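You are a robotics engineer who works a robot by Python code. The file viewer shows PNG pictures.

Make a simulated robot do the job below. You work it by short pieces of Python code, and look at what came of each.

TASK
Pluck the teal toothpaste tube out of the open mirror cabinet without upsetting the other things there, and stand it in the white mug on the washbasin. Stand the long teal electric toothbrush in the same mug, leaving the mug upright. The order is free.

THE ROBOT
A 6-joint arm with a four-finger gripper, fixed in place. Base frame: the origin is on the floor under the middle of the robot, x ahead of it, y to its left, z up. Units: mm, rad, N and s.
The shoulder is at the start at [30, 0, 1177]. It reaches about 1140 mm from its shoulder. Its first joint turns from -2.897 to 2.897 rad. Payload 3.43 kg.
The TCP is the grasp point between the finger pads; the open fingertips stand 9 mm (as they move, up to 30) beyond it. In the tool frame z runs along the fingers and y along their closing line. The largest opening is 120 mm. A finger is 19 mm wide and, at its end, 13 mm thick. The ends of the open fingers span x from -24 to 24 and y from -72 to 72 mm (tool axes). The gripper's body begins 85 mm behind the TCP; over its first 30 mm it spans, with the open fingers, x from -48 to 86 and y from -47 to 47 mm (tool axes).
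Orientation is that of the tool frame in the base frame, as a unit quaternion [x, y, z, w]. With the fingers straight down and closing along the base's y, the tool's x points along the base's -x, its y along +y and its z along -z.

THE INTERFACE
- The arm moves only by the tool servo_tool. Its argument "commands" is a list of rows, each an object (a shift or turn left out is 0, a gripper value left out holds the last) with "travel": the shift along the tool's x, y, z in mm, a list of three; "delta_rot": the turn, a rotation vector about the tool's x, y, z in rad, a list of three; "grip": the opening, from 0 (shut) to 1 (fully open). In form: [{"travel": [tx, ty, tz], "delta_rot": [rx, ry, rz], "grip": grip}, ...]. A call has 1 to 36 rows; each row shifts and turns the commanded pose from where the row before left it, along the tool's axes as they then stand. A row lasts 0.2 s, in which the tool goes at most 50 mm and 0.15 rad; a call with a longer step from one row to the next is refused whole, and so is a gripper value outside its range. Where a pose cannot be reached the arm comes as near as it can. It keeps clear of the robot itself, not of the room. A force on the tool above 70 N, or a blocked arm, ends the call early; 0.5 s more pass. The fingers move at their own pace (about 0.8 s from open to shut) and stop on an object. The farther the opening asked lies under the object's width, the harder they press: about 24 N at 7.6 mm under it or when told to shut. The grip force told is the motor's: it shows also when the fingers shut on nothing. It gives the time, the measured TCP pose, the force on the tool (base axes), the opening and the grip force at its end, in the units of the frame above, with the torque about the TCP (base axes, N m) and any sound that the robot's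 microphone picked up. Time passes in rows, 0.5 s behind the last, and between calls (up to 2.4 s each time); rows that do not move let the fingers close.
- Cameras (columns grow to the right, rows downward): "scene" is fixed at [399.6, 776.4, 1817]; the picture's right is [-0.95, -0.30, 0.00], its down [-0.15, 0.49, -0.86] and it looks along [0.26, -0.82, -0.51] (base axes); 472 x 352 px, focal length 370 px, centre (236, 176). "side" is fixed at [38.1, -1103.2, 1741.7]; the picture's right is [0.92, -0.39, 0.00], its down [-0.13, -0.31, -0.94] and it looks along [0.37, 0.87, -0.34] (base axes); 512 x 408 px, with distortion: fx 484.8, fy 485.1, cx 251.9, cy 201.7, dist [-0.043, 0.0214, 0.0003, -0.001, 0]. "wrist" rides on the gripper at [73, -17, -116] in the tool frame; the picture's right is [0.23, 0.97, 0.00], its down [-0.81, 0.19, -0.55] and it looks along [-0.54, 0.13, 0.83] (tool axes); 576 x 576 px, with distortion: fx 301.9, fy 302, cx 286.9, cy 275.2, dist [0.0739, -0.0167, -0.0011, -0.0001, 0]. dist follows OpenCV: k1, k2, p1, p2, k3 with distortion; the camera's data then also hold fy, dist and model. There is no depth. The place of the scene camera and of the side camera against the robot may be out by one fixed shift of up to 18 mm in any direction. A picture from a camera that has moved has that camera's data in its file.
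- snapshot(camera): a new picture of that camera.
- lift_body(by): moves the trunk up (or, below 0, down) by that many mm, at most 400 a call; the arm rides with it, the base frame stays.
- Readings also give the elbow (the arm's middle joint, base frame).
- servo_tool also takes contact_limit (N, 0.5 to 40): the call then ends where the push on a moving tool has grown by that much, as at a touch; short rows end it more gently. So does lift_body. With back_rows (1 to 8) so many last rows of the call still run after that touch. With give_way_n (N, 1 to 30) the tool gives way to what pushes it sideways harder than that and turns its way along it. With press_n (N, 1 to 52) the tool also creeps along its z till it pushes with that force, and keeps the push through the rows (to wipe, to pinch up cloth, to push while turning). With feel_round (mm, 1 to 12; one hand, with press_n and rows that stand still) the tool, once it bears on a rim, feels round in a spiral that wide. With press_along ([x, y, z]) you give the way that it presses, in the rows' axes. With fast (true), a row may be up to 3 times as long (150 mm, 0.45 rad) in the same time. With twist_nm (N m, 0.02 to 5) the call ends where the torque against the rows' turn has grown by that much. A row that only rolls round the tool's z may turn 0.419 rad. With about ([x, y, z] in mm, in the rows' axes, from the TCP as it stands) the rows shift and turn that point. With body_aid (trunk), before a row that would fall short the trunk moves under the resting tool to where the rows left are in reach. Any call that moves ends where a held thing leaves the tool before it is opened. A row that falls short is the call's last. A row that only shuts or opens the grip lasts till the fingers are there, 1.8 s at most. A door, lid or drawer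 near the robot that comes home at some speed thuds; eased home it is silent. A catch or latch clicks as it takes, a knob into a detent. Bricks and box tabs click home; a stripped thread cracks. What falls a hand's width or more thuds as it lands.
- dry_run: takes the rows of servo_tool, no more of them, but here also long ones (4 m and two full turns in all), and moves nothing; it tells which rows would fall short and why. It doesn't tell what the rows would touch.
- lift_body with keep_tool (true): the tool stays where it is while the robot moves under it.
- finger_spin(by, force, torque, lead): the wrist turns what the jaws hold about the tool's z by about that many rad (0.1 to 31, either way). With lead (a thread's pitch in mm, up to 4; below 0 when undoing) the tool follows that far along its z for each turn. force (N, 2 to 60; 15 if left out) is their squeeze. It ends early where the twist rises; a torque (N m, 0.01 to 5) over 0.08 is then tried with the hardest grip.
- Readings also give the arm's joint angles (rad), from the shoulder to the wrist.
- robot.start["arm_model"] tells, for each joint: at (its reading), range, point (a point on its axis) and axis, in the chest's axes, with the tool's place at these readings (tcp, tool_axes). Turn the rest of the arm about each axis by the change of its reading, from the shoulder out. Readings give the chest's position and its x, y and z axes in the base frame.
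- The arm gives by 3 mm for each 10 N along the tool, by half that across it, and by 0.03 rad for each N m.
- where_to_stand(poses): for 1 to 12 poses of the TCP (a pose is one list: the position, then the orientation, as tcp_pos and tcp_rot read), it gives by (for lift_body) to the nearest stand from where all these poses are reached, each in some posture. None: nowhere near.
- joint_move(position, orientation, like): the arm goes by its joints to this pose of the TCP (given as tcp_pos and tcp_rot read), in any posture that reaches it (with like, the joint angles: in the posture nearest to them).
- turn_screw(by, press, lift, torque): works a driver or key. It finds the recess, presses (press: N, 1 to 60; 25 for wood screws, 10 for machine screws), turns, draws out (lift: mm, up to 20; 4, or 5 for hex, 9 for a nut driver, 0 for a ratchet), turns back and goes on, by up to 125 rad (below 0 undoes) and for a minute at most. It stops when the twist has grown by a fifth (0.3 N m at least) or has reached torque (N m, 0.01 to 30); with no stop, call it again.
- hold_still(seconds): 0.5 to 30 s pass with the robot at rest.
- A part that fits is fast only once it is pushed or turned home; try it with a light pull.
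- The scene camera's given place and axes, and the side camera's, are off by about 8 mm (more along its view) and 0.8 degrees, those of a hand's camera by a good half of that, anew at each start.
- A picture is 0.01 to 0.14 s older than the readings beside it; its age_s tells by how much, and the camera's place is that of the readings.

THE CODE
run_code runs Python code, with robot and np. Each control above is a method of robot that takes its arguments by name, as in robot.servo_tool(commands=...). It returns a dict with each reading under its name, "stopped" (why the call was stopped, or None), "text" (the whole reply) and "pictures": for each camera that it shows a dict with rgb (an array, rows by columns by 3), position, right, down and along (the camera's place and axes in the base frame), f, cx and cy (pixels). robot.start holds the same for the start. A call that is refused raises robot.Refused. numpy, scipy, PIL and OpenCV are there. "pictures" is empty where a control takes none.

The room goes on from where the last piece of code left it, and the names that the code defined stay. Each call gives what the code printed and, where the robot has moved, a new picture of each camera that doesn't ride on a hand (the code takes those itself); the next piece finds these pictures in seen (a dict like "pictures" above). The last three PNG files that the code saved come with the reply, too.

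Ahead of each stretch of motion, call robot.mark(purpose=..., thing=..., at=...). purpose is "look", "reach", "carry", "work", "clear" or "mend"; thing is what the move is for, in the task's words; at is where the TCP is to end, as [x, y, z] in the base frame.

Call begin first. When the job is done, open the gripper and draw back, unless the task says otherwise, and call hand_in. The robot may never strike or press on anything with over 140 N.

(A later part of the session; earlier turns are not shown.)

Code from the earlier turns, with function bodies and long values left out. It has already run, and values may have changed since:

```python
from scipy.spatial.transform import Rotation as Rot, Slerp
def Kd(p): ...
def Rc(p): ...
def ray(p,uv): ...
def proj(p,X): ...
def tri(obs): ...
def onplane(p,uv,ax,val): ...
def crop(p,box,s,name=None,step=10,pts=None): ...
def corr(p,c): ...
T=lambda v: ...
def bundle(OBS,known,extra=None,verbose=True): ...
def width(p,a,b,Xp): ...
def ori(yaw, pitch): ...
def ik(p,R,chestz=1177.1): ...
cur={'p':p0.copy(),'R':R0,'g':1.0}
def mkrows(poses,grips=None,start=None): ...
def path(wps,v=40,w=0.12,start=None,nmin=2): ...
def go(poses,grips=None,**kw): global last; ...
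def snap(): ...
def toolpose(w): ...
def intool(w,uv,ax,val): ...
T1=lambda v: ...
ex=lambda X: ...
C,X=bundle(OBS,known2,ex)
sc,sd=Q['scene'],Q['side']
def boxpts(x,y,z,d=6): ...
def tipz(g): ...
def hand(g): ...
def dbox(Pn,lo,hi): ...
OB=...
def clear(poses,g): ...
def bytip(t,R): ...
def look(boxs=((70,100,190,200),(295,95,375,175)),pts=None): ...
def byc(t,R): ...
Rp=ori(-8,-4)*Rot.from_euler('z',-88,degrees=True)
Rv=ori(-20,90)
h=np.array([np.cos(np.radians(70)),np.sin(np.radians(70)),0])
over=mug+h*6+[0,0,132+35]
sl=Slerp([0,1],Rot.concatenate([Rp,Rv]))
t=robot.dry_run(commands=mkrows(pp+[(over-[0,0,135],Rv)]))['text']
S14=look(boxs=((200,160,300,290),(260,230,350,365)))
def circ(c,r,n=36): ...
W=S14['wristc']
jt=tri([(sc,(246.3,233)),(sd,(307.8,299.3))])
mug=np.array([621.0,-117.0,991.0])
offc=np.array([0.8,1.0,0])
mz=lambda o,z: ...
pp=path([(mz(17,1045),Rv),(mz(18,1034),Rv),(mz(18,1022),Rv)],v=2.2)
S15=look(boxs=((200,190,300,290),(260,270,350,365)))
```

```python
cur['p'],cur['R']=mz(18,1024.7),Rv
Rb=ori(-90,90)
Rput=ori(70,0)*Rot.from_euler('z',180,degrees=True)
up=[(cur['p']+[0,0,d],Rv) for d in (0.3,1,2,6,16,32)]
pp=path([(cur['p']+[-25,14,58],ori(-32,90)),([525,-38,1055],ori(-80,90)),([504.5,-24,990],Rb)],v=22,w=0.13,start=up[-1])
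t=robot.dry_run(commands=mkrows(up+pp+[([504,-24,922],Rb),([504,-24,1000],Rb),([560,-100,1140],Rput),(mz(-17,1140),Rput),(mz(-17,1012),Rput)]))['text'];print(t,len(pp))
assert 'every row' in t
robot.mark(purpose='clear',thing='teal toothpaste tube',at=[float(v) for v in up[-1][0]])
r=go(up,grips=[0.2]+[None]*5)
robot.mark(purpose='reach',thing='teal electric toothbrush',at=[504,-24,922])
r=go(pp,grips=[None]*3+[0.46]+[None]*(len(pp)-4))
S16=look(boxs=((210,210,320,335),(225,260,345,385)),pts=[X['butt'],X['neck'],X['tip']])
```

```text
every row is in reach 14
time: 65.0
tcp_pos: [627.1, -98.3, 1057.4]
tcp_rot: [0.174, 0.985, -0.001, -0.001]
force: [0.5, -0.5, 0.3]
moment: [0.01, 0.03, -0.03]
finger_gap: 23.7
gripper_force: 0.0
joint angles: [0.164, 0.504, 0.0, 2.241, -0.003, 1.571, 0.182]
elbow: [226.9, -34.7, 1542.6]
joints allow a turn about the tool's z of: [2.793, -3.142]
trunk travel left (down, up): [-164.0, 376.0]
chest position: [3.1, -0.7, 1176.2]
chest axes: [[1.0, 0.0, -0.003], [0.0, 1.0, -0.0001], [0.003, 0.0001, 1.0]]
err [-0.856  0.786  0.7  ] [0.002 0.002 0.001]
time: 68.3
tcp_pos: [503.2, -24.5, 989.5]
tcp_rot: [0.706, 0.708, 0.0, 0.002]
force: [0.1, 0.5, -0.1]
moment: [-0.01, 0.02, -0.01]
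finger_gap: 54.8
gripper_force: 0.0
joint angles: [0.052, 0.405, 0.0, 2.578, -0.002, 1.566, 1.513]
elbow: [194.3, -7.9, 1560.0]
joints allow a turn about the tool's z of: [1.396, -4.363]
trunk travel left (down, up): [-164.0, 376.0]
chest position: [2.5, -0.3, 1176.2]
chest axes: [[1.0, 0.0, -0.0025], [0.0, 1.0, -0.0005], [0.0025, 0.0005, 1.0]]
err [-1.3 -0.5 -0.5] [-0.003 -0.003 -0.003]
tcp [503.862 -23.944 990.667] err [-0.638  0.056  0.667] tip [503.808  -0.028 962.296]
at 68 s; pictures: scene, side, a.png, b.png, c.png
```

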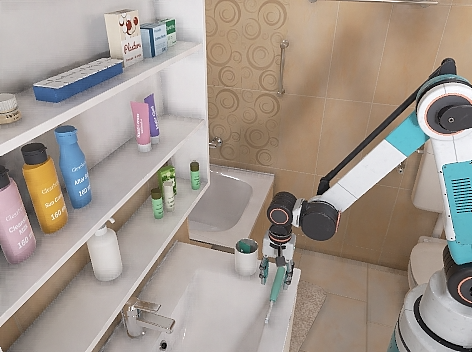

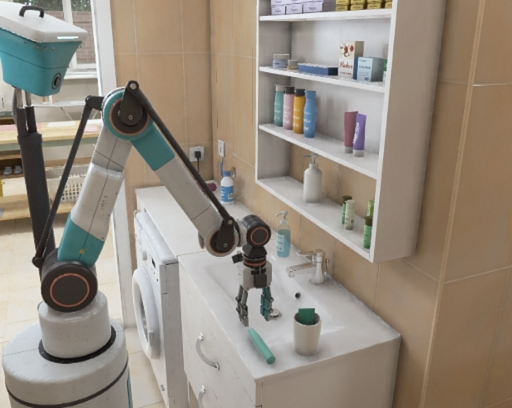

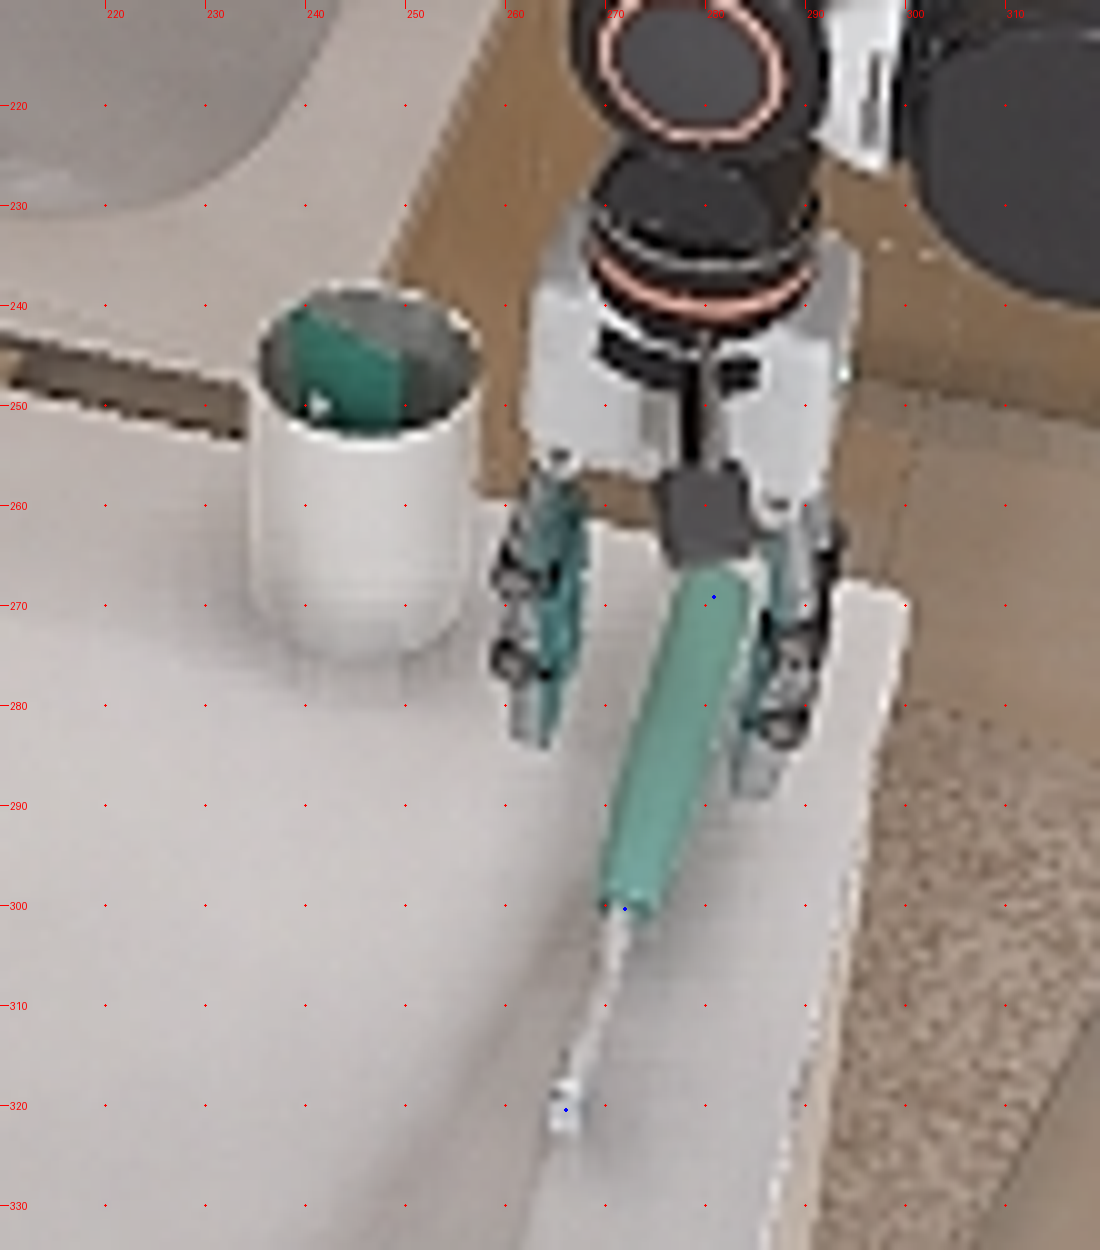

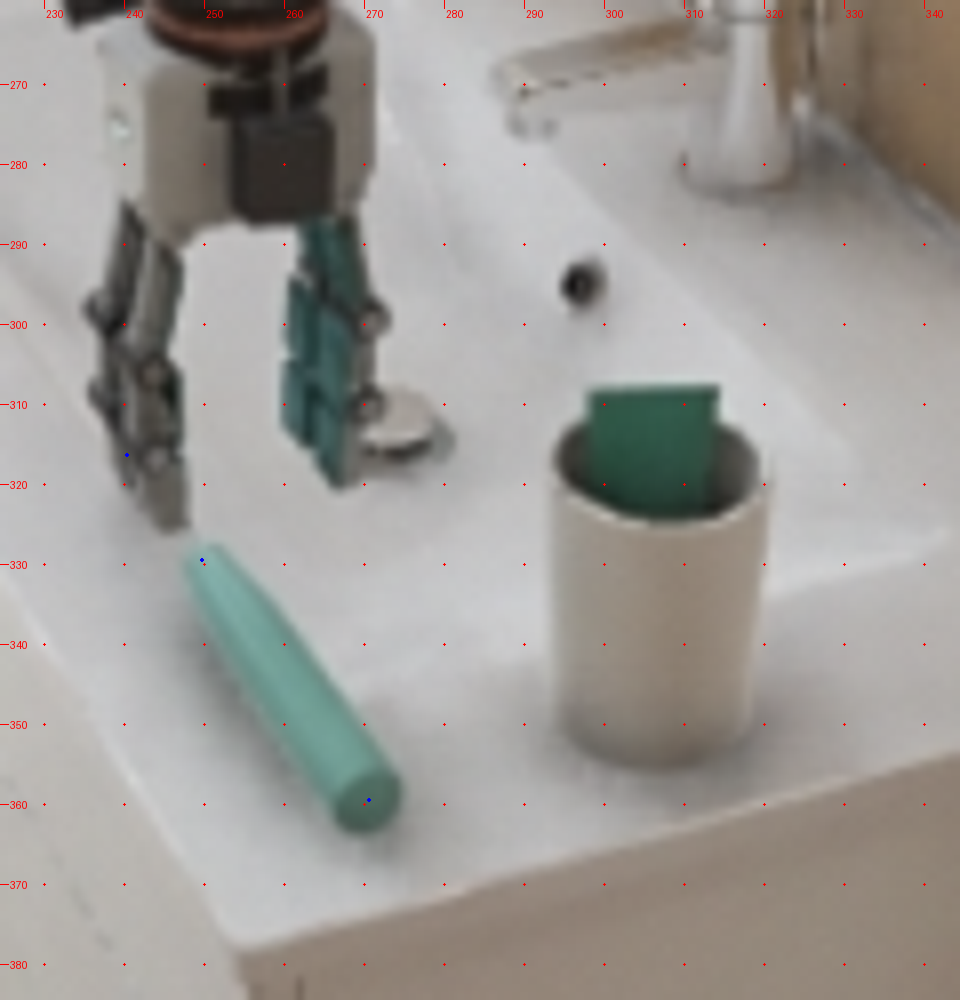

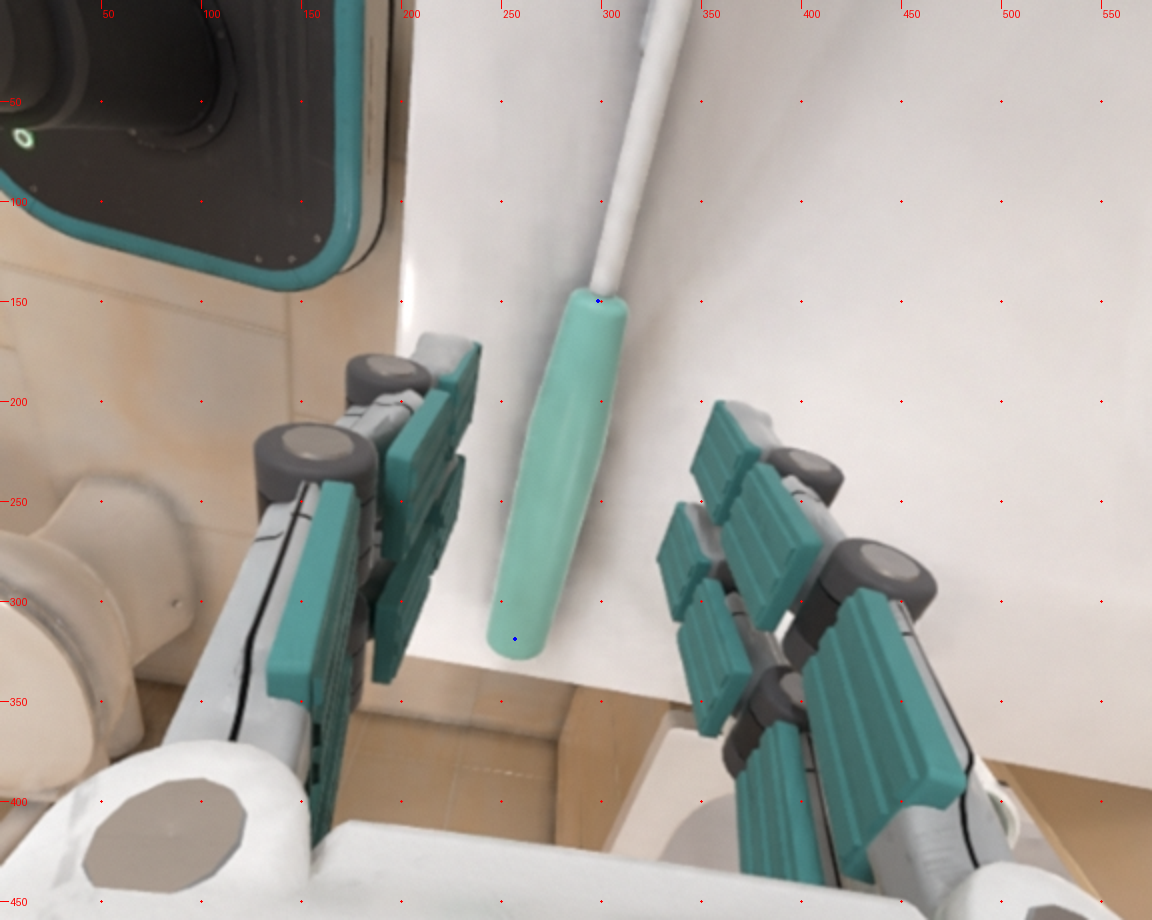

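```python
W=S16['wristc'];im=W['rgb'].astype(float);gch=(im[...,1]-im[...,0]).astype(np.float32)
from scipy.ndimage import map_coordinates
for y in range(-140,12,8):
    z=902+ (y+138)*0.028
    xs=np.arange(483,526,.1);uv=proj(W,np.c_[xs,xs*0+y,xs*0+z]);g=map_coordinates(gch,[uv[:,1],uv[:,0]],order=1)
    k=xs[g>20]
    if len(k): print(y,round((k[0]+k[-1])/2,1),round(k[-1]-k[0],1))
print(tri([(W,(299,150.5)),(sd,(249.8,329.5)),(sc,(272,300.3))]),tri([(W,(257.5,319)),(sd,(270.4,359.7)),(sc,(280.8,269))]))
print(tri([(sc,(249.7,245.7)),(sd,(297.7,308))]),tri([(sc,(238.2,240)),(sd,(314.5,307.6))]))
print(tri([(S15['wristc'],(255.5,398)),(sd,(399.5,335)),(sc,(177.5,241.3))]))
print([onplane(W,uv,2,889) for uv in [(205,20),(200,140),(215,329),(320,346),(550,391)]],[onplane(S15['wristc'],uv,2,889) for uv in [(146,15),(183,140)]])
```

```text
-140 504.2 24.8
-132 504.0 25.2
-124 504.0 25.5
-116 504.0 25.6
-108 504.2 25.7
-100 504.1 26.1
-92 504.0 26.1
-84 504.0 26.2
-76 504.2 26.1
-68 504.0 26.1
-60 504.0 26.1
-52 503.9 26.1
-44 503.9 26.3
-36 503.8 25.4
-28 503.8 23.7
-20 503.8 22.3
-12 503.7 20.8
-4 503.7 19.1
4 503.9 17.1
(array([503.486,   4.134, 907.458]), [0.1, 0.1, 0.1]) (array([ 503.93 , -138.551,  902.195]), [0.4, 0.8, 0.5])
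(array([ 604.264,  -95.819, 1013.322]), [0.5, 0.5]) (array([ 647.729, -111.635, 1012.889]), [0.1, 0.1])
(array([ 903.363, -173.878,  892.285]), [1.5, 2.3, 3.7])
[array([441.231,  49.289, 889.   ]), array([442.204,  -8.635, 889.   ]), array([ 468.58 , -172.215,  889.   ]), array([ 572.283, -170.793,  889.   ]), array([ 826.605, -174.427,  889.   ])] [array([ 526.871, -174.895,  889.   ]), array([ 594.889, -174.905,  889.   ])]
at 68 s; pictures: none, as the robot has not moved
```

```python
gb=np.array([504.6,-23.8,922.8])
pp=path([(gb,Rb)],v=8)
r=go(pp)
if not r['stopped'] and abs(r['force'][2])<4:
    r=go([(cur['p'],cur['R'])]*3,grips=[0.25,0.1,None])
S17=look(boxs=((210,220,320,335),(225,270,345,385)))
```

```text
time: 70.7
tcp_pos: [503.0, -26.0, 924.6]
tcp_rot: [0.704, 0.71, 0.0, 0.002]
force: [0.8, 0.6, -0.1]
moment: [-0.06, -0.04, 0.0]
finger_gap: 54.8
gripper_force: 0.0
joint angles: [0.054, 0.576, 0.0, 2.763, -0.002, 1.566, 1.511]
elbow: [257.0, -12.4, 1525.5]
joints allow a turn about the tool's z of: [1.396, -4.363]
trunk travel left (down, up): [-164.0, 376.0]
chest position: [2.7, -0.3, 1176.2]
chest axes: [[1.0, 0.0, -0.0027], [0.0, 1.0, -0.0005], [0.0027, 0.0005, 1.0]]
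err [-1.6 -2.2  1.8] [-0.003 -0.003 -0.008]
time: 72.0
tcp_pos: [503.0, -26.2, 924.1]
tcp_rot: [0.705, 0.71, -0.002, 0.002]
force: [-0.5, 0.1, 0.0]
mean force: [0.02, -0.09, -0.05]
moment: [-0.02, 0.01, -0.03]
finger_gap: 26.3
gripper_force: 24.2
joint angles: [0.052, 0.579, 0.0, 2.763, -0.003, 1.567, 1.511]
elbow: [258.0, -11.1, 1526.7]
joints allow a turn about the tool's z of: [1.396, -4.363]
trunk travel left (down, up): [-164.0, 376.0]
chest position: [2.7, -0.4, 1176.2]
chest axes: [[1.0, 0.0, -0.0027], [0.0, 1.0, -0.0004], [0.0027, 0.0004, 1.0]]
err [-1.6 -2.4  1.3] [ 0.    -0.006 -0.007]
tcp [502.574 -26.17  924.003] err [-2.026 -2.37   1.203] tip [502.37   -2.293 895.599]
at 72 s; pictures: scene, side, a.png, b.png, c.png
```

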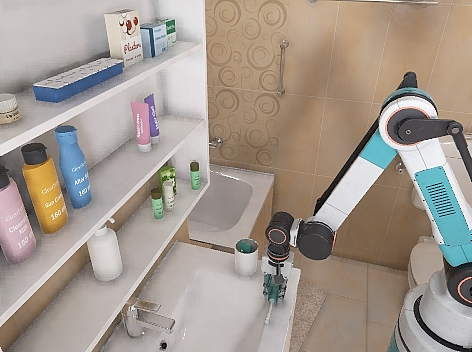

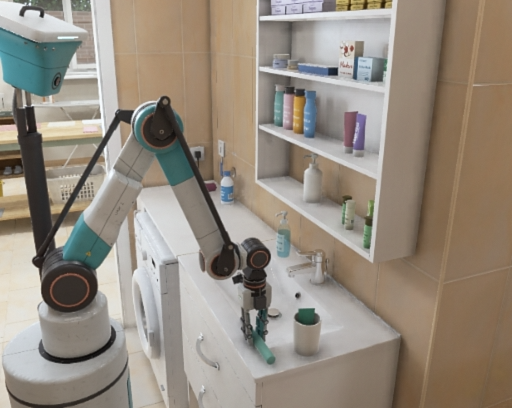

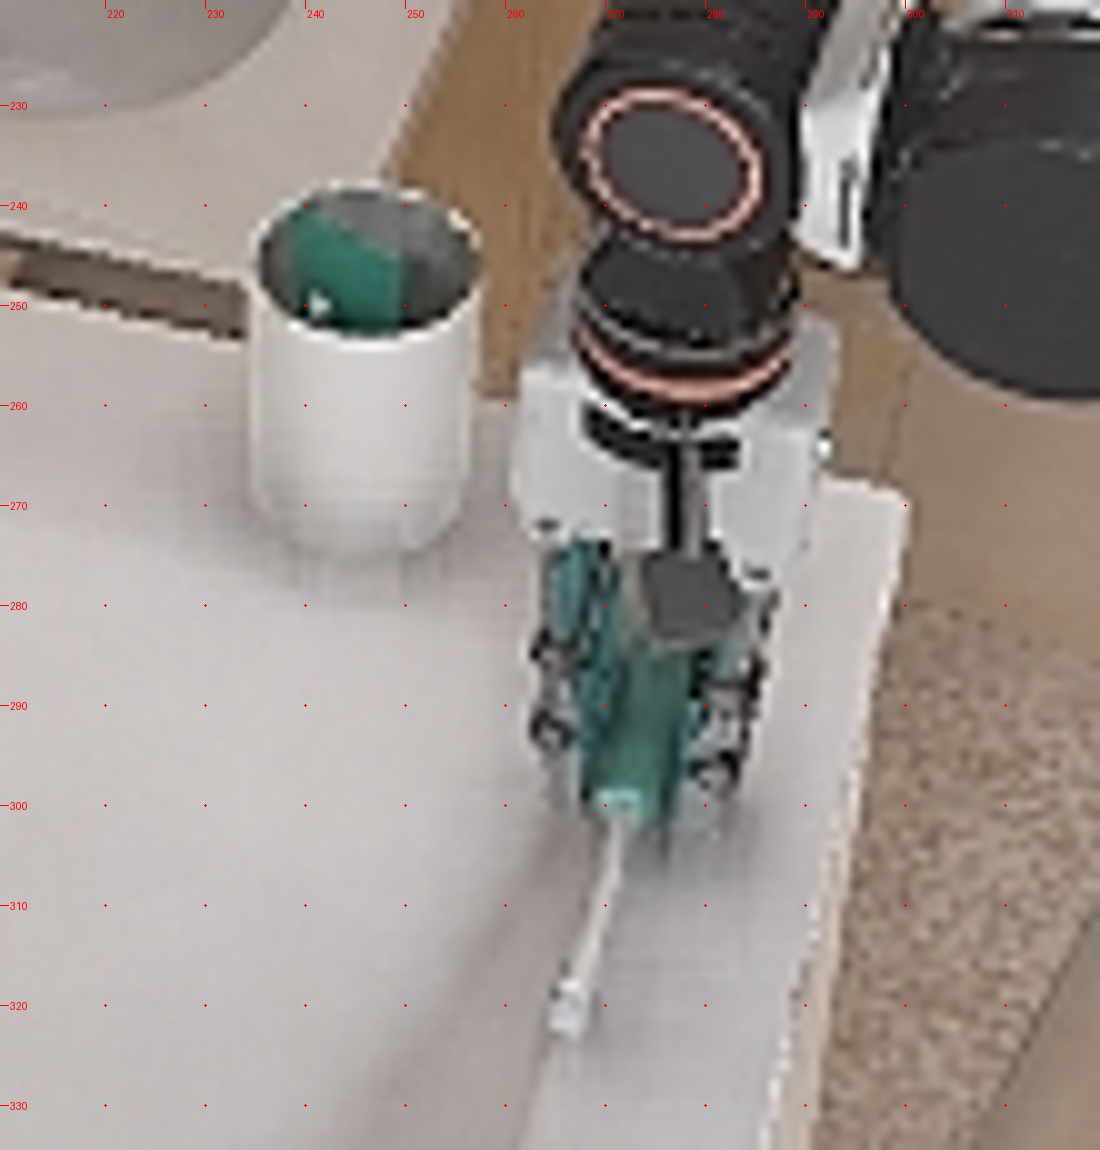

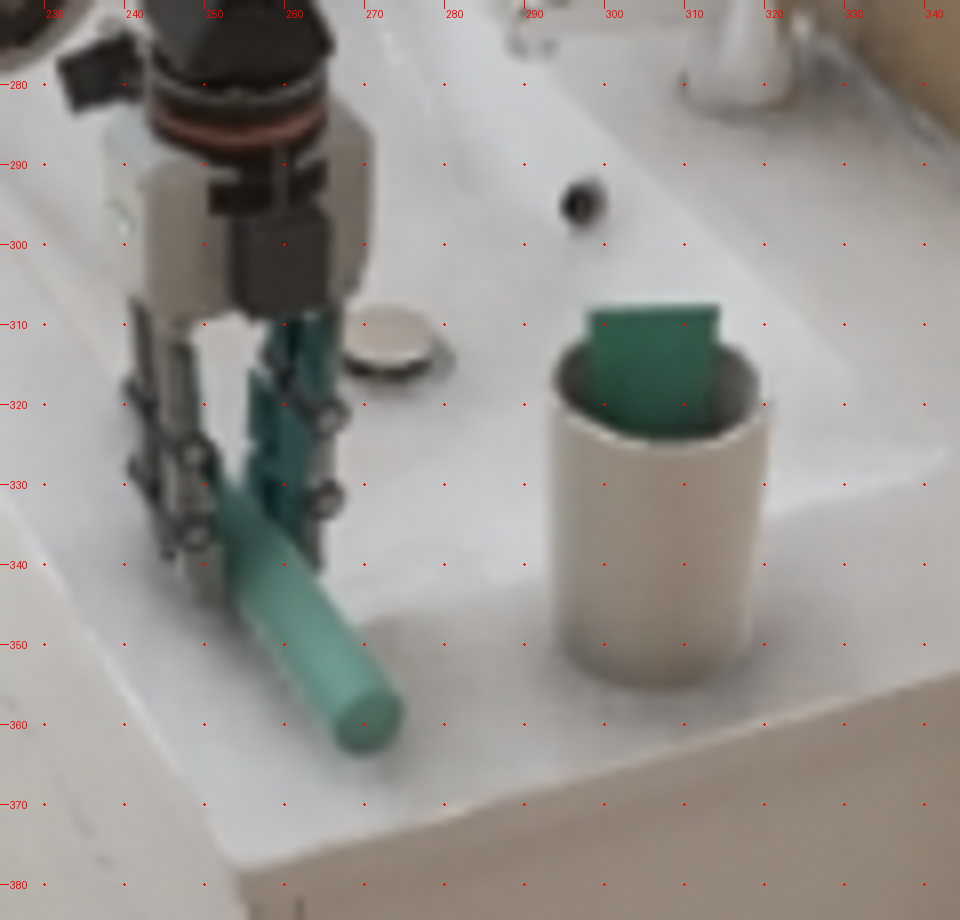

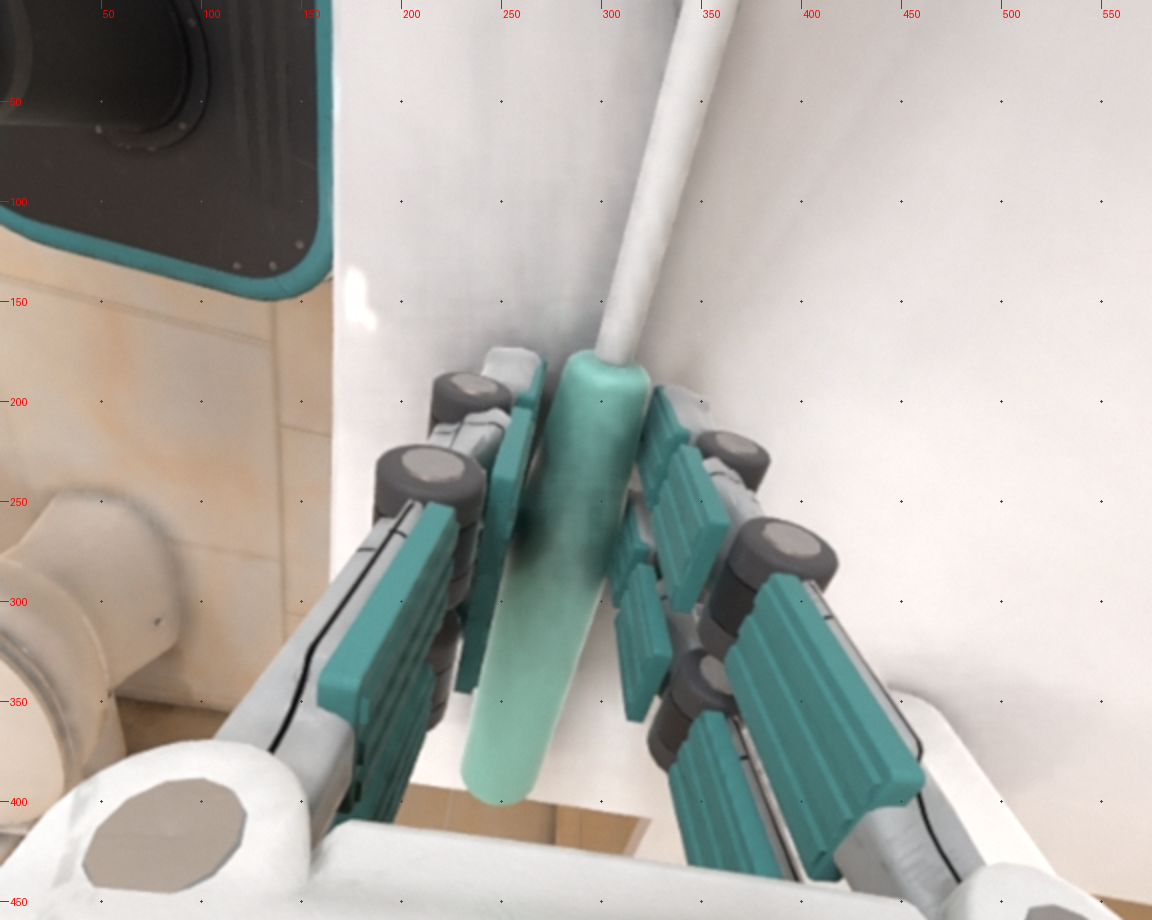

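```python
BUTT=np.array([-112.3,0,21.5])
def bybutt(o,z,R): return (np.array([mug[0],mug[1],z])+h*o-R.apply(BUTT)+[1,0.5,0],R)
robot.mark(purpose='carry',thing='teal electric toothbrush',at=[float(v) for v in bybutt(-17.5,908,Rput)[0]])
lift=path([(gb+[0,0,35],Rb)],v=12)
sl=Slerp([0,1],Rot.concatenate([Rb,Rput]))
pp=path([([512,-42,1035],sl(0.2)),([550,-110,1125],sl(0.7)),bybutt(-17.5,1020,Rput)],v=22,w=0.095,start=lift[-1])
print(len(pp),clear(pp,26))
for p,R in pp[::2]: print((p+R.apply(BUTT)).round(),ik(p,R))
t=robot.dry_run(commands=mkrows(lift+pp+[bybutt(-17.5,905,Rput)]))['text'];print(t)
assert 'every row' in t
r=go(lift)
w=robot.snapshot(camera='wrist')['pictures']['wrist']
def buttrow(w):
    im=w['rgb'].astype(float);g=(im[340:412,235:262,1]-im[340:412,235:262,0]).mean(1);return 340+np.nonzero(g>15)[0].max()
print(buttrow(w),buttrow(S17['wrist']))
if abs(buttrow(w)-buttrow(S17['wrist']))<8 and r['finger_gap']>23:
    r=go(pp)
S18=look(boxs=((200,160,300,290),(255,220,355,365)))
```

```text
20 {'wall': 261.6, 'shelf': 244.4, 'upper': 354.0, 'low': 128.7, 'cabside': 127.8, 'pink': 308.3, 'blue': 411.2, 'basin': 43.7, 'tap': 229.6}
[ 505. -137.  940.] [0.064 0.483 2.648 0.023 1.568 1.511]
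[ 506. -140.  963.] [0.15  0.399 2.55  0.163 1.565 1.449]
[ 509. -142.  981.] [0.252 0.35  2.47  0.33  1.587 1.379]
[ 514. -144.  992.] [0.355 0.349 2.429 0.505 1.637 1.323]
[ 521. -145. 1003.] [0.449 0.378 2.409 0.676 1.705 1.293]
[ 531. -145. 1011.] [0.528 0.434 2.414 0.847 1.778 1.297]
[ 544. -143. 1015.] [0.589 0.515 2.442 1.021 1.842 1.334]
[ 561. -140. 1015.] [0.631 0.619 2.488 1.202 1.884 1.399]
[ 586. -136. 1017.] [0.652 0.733 2.525 1.388 1.896 1.484]
[ 612. -133. 1019.] [0.656 0.833 2.55  1.545 1.882 1.559]
every row is in reach
time: 73.3
tcp_pos: [502.8, -26.4, 958.6]
tcp_rot: [0.705, 0.709, -0.001, 0.001]
force: [0.1, 1.1, -2.1]
moment: [0.05, 0.05, 0.0]
finger_gap: 26.3
gripper_force: 23.9
joint angles: [0.054, 0.485, 0.0, 2.665, -0.002, 1.567, 1.511]
elbow: [223.1, -8.7, 1544.9]
joints allow a turn about the tool's z of: [1.396, -4.363]
trunk travel left (down, up): [-164.0, 376.0]
chest position: [2.5, -0.3, 1176.2]
chest axes: [[1.0, 0.0, -0.0026], [0.0, 1.0, -0.0005], [0.0026, 0.0005, 1.0]]
err [-1.8 -2.6  0.8] [-0.    -0.003 -0.006]
399 399
time: 78.5
tcp_pos: [607.3, -155.4, 1133.1]
tcp_rot: [0.58, 0.405, 0.578, -0.407]
force: [-0.2, 0.1, -1.6]
moment: [-0.02, 0.01, 0.03]
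finger_gap: 26.3
gripper_force: 24.3
joint angles: [0.661, 0.838, 0.0, 2.553, 1.569, 1.887, 1.569]
elbow: [272.1, -191.7, 1454.2]
joints allow a turn about the tool's z of: [1.396, -4.538]
trunk travel left (down, up): [-164.0, 376.0]
chest position: [3.4, -1.2, 1176.4]
chest axes: [[1.0, 0.0, -0.003], [0.0, 1.0, 0.0012], [0.003, -0.0012, 1.0]]
err [-1.361 -2.252  0.8  ] [ 0.001 -0.001  0.004]
tcp [ 607.674 -154.005 1132.837] err [-0.987 -0.857  0.537] tip [ 617.282 -127.401 1156.854]
at 79 s; pictures: scene, side, a.png, b.png, c.png
```

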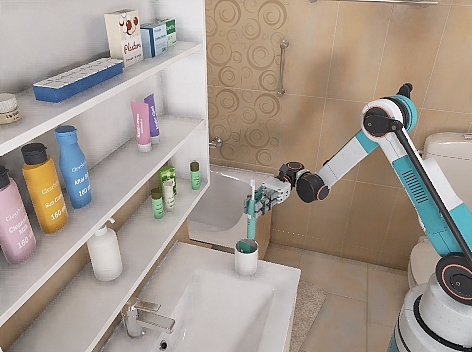

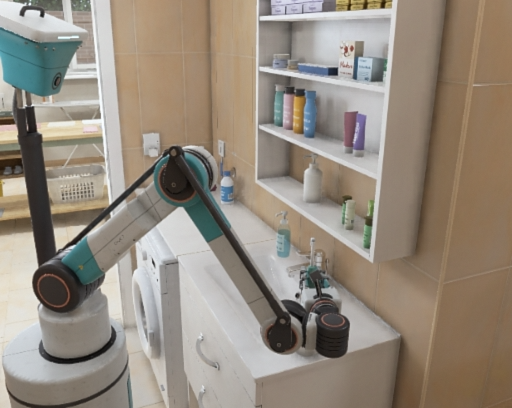

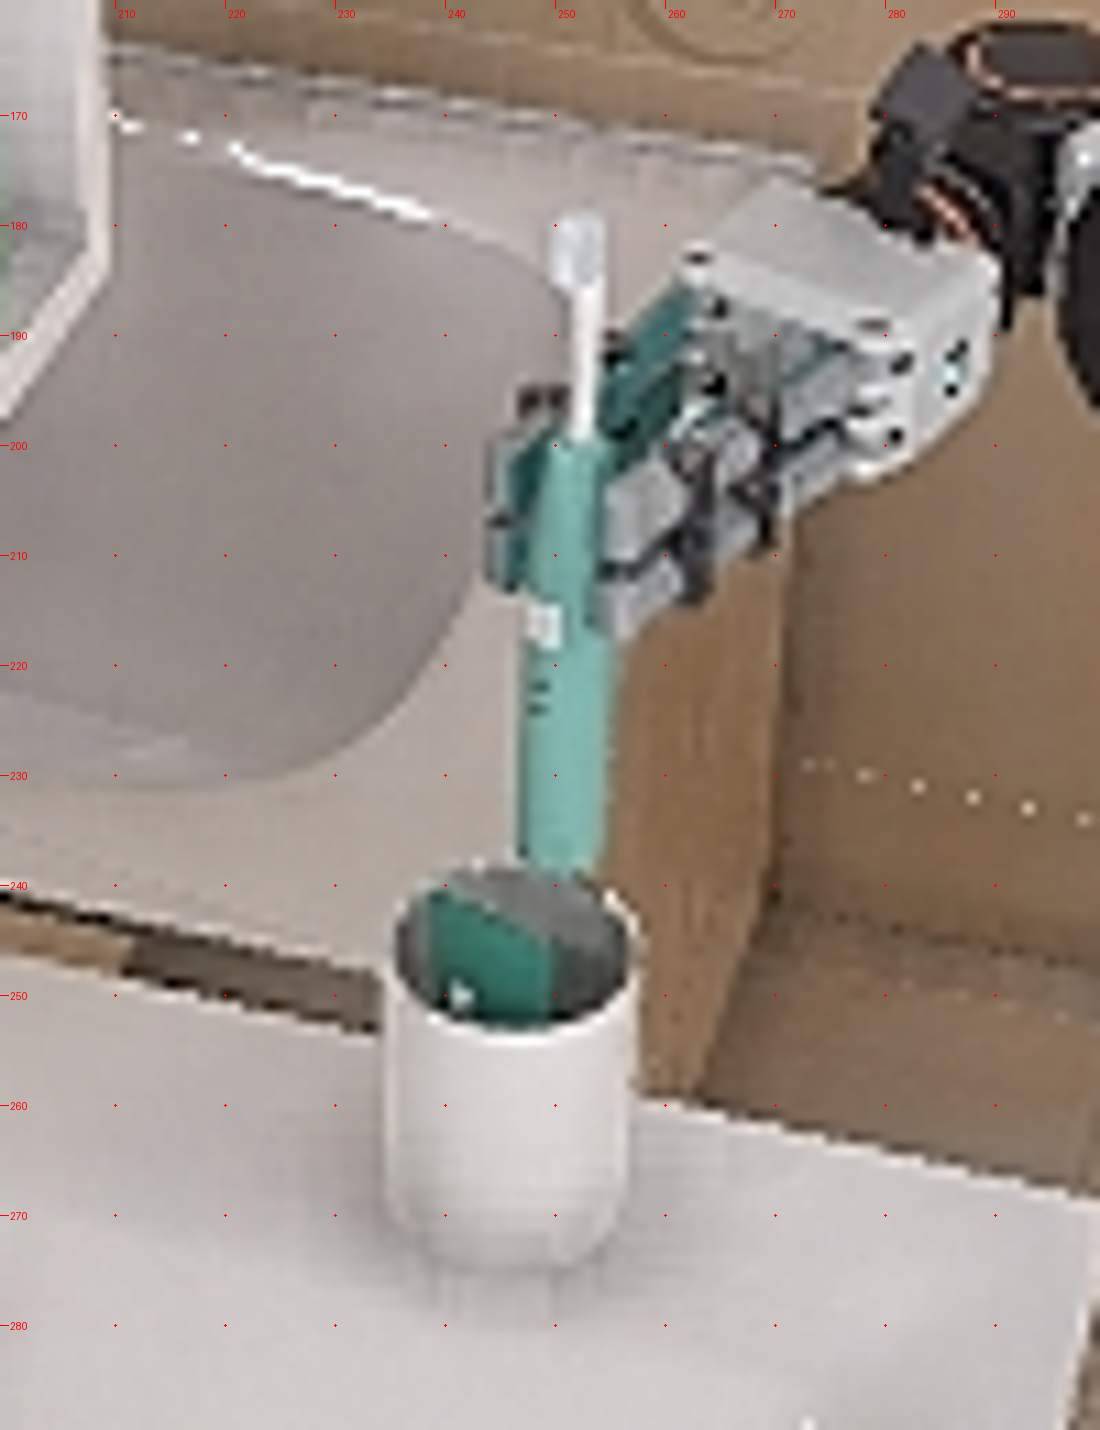

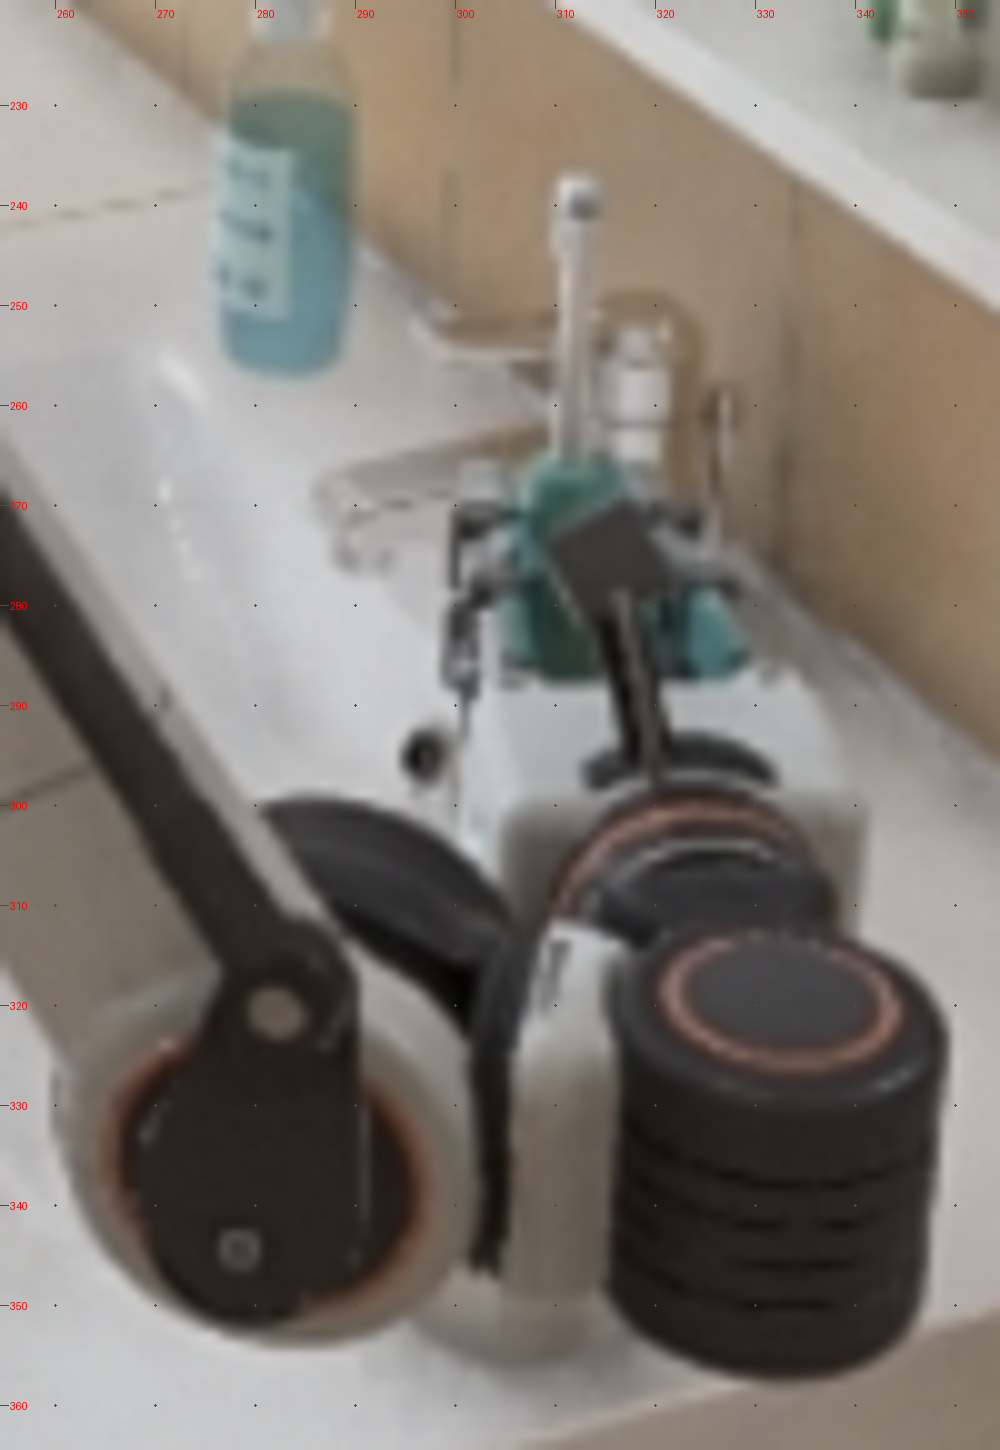

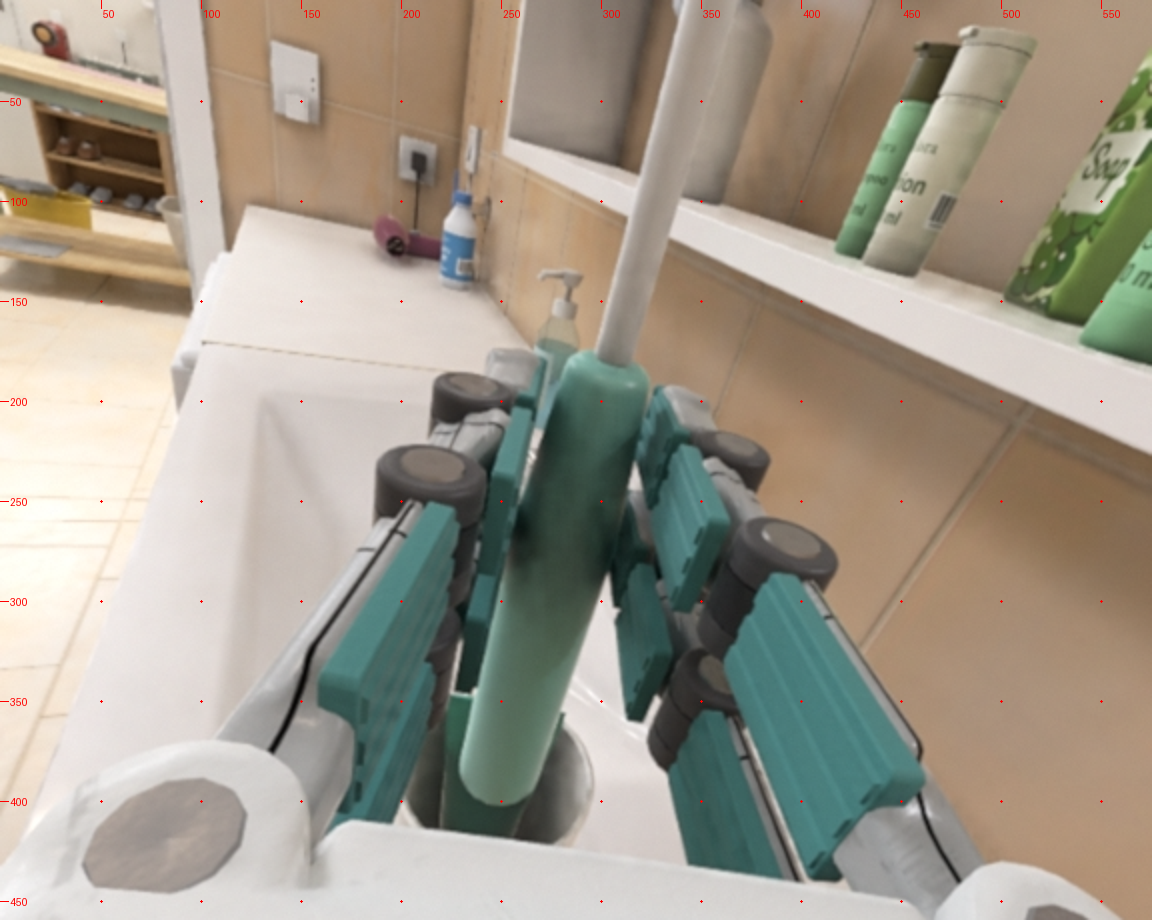

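```python
W=S18['wristc'];b=S18['p']+S18['R'].apply(BUTT);print(b,(b-mug)@h,(b-mug)@np.array([h[1],-h[0],0]))
pts=np.vstack([circ(mug,36),circ(b,12.5,16),[[604.3,-95.8,1013.2],[647.7,-111.6,1013]]])
crop(W,(190,330,310,430),9,'a.png',pts=pts)
crop(S18['scenec'],(228,220,268,260),24,'b.png',pts=pts)
```

```text
[ 614.765 -133.636 1020.55 ] -17.765129524691414 -0.16887704817472668
at 79 s; pictures: a.png, b.png
```

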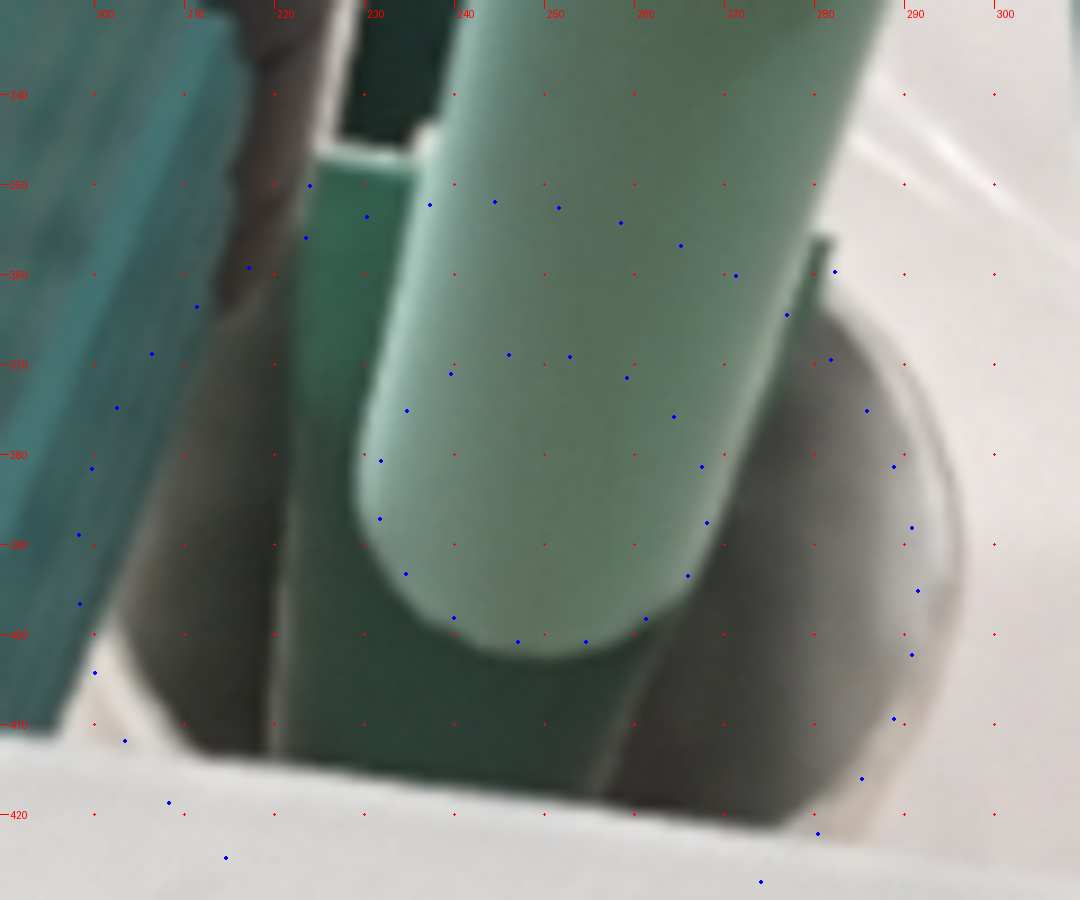

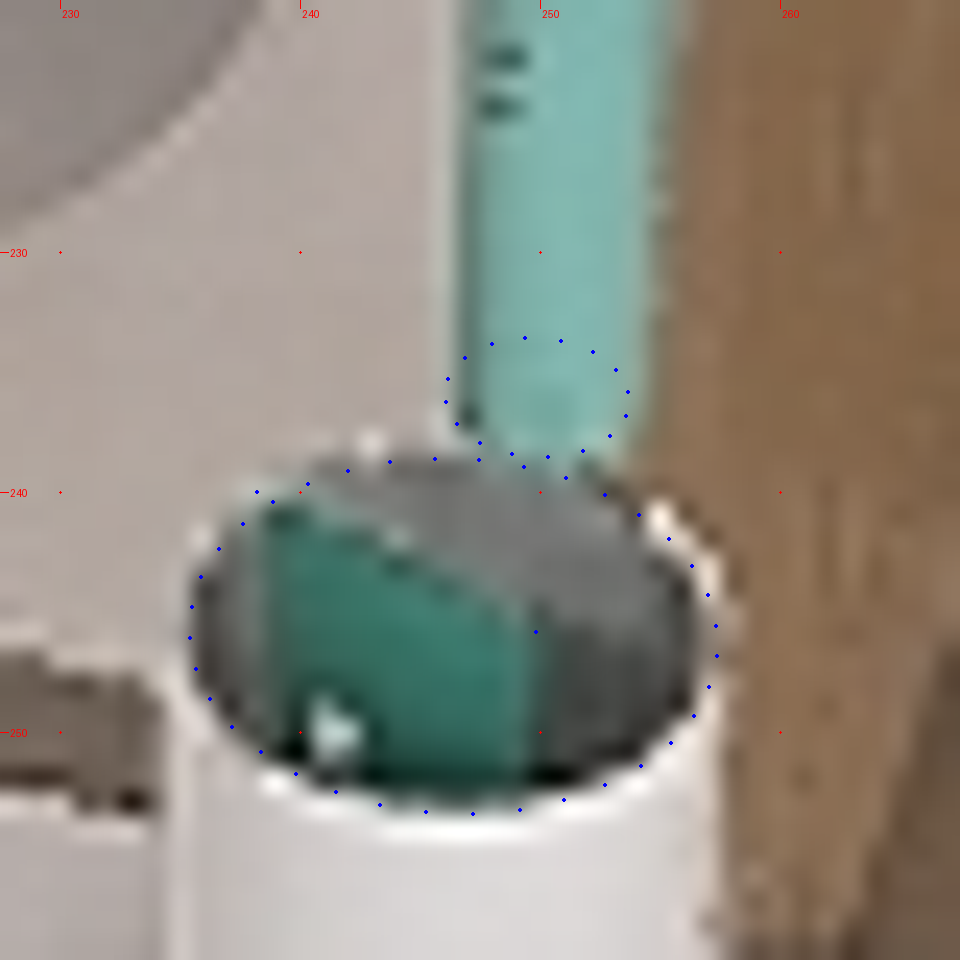

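```python
lat=np.array([h[1],-h[0],0])
def bb(o,z,l=1.2):
    p,R=bybutt(o,z,Rput);return p+lat*l,R
pp=path([bb(-13,1003),bb(-13.5,970),bb(-14,930)],v=4.8)
r=go(pp,contact_limit=3)
S19=look(boxs=((210,190,300,290),(255,240,375,400)))
W=S19['wristc'];b=S19['p']+S19['R'].apply(BUTT);print(b,(b-mug)@h,(b-mug)@lat)
pts=np.vstack([circ(mug,36),circ(b,12.5,16),[[604.3,-95.8,1013.2],[647.7,-111.6,1013]]])
crop(W,(170,240,360,430),6,'b.png',pts=pts)
```

```text
time: 82.9
tcp_pos: [610.0, -152.1, 1044.0]
tcp_rot: [0.58, 0.405, 0.578, -0.406]
force: [-0.1, -0.4, -0.9]
moment: [-0.03, 0.0, 0.02]
finger_gap: 26.3
gripper_force: 24.0
joint angles: [0.656, 1.025, 0.0, 2.693, 1.571, 1.881, 1.569]
elbow: [311.3, -217.7, 1394.9]
joints allow a turn about the tool's z of: [1.396, -4.538]
trunk travel left (down, up): [-164.0, 376.0]
chest position: [3.6, -1.3, 1176.4]
chest axes: [[1.0, 0.0, -0.0032], [0.0, 1.0, 0.0013], [0.0032, -0.0013, 1.0]]
err [-0.986 -1.83   1.7  ] [ 0.    -0.002  0.003]
tcp [ 609.909 -151.386 1043.891] err [-1.077 -1.116  1.591] tip [ 619.59  -124.827 1067.928]
[ 616.857 -130.877  931.62 ] -14.457157812652499 0.8527197991976607
at 83 s; pictures: scene, side, a.png, c.png, b.png
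```

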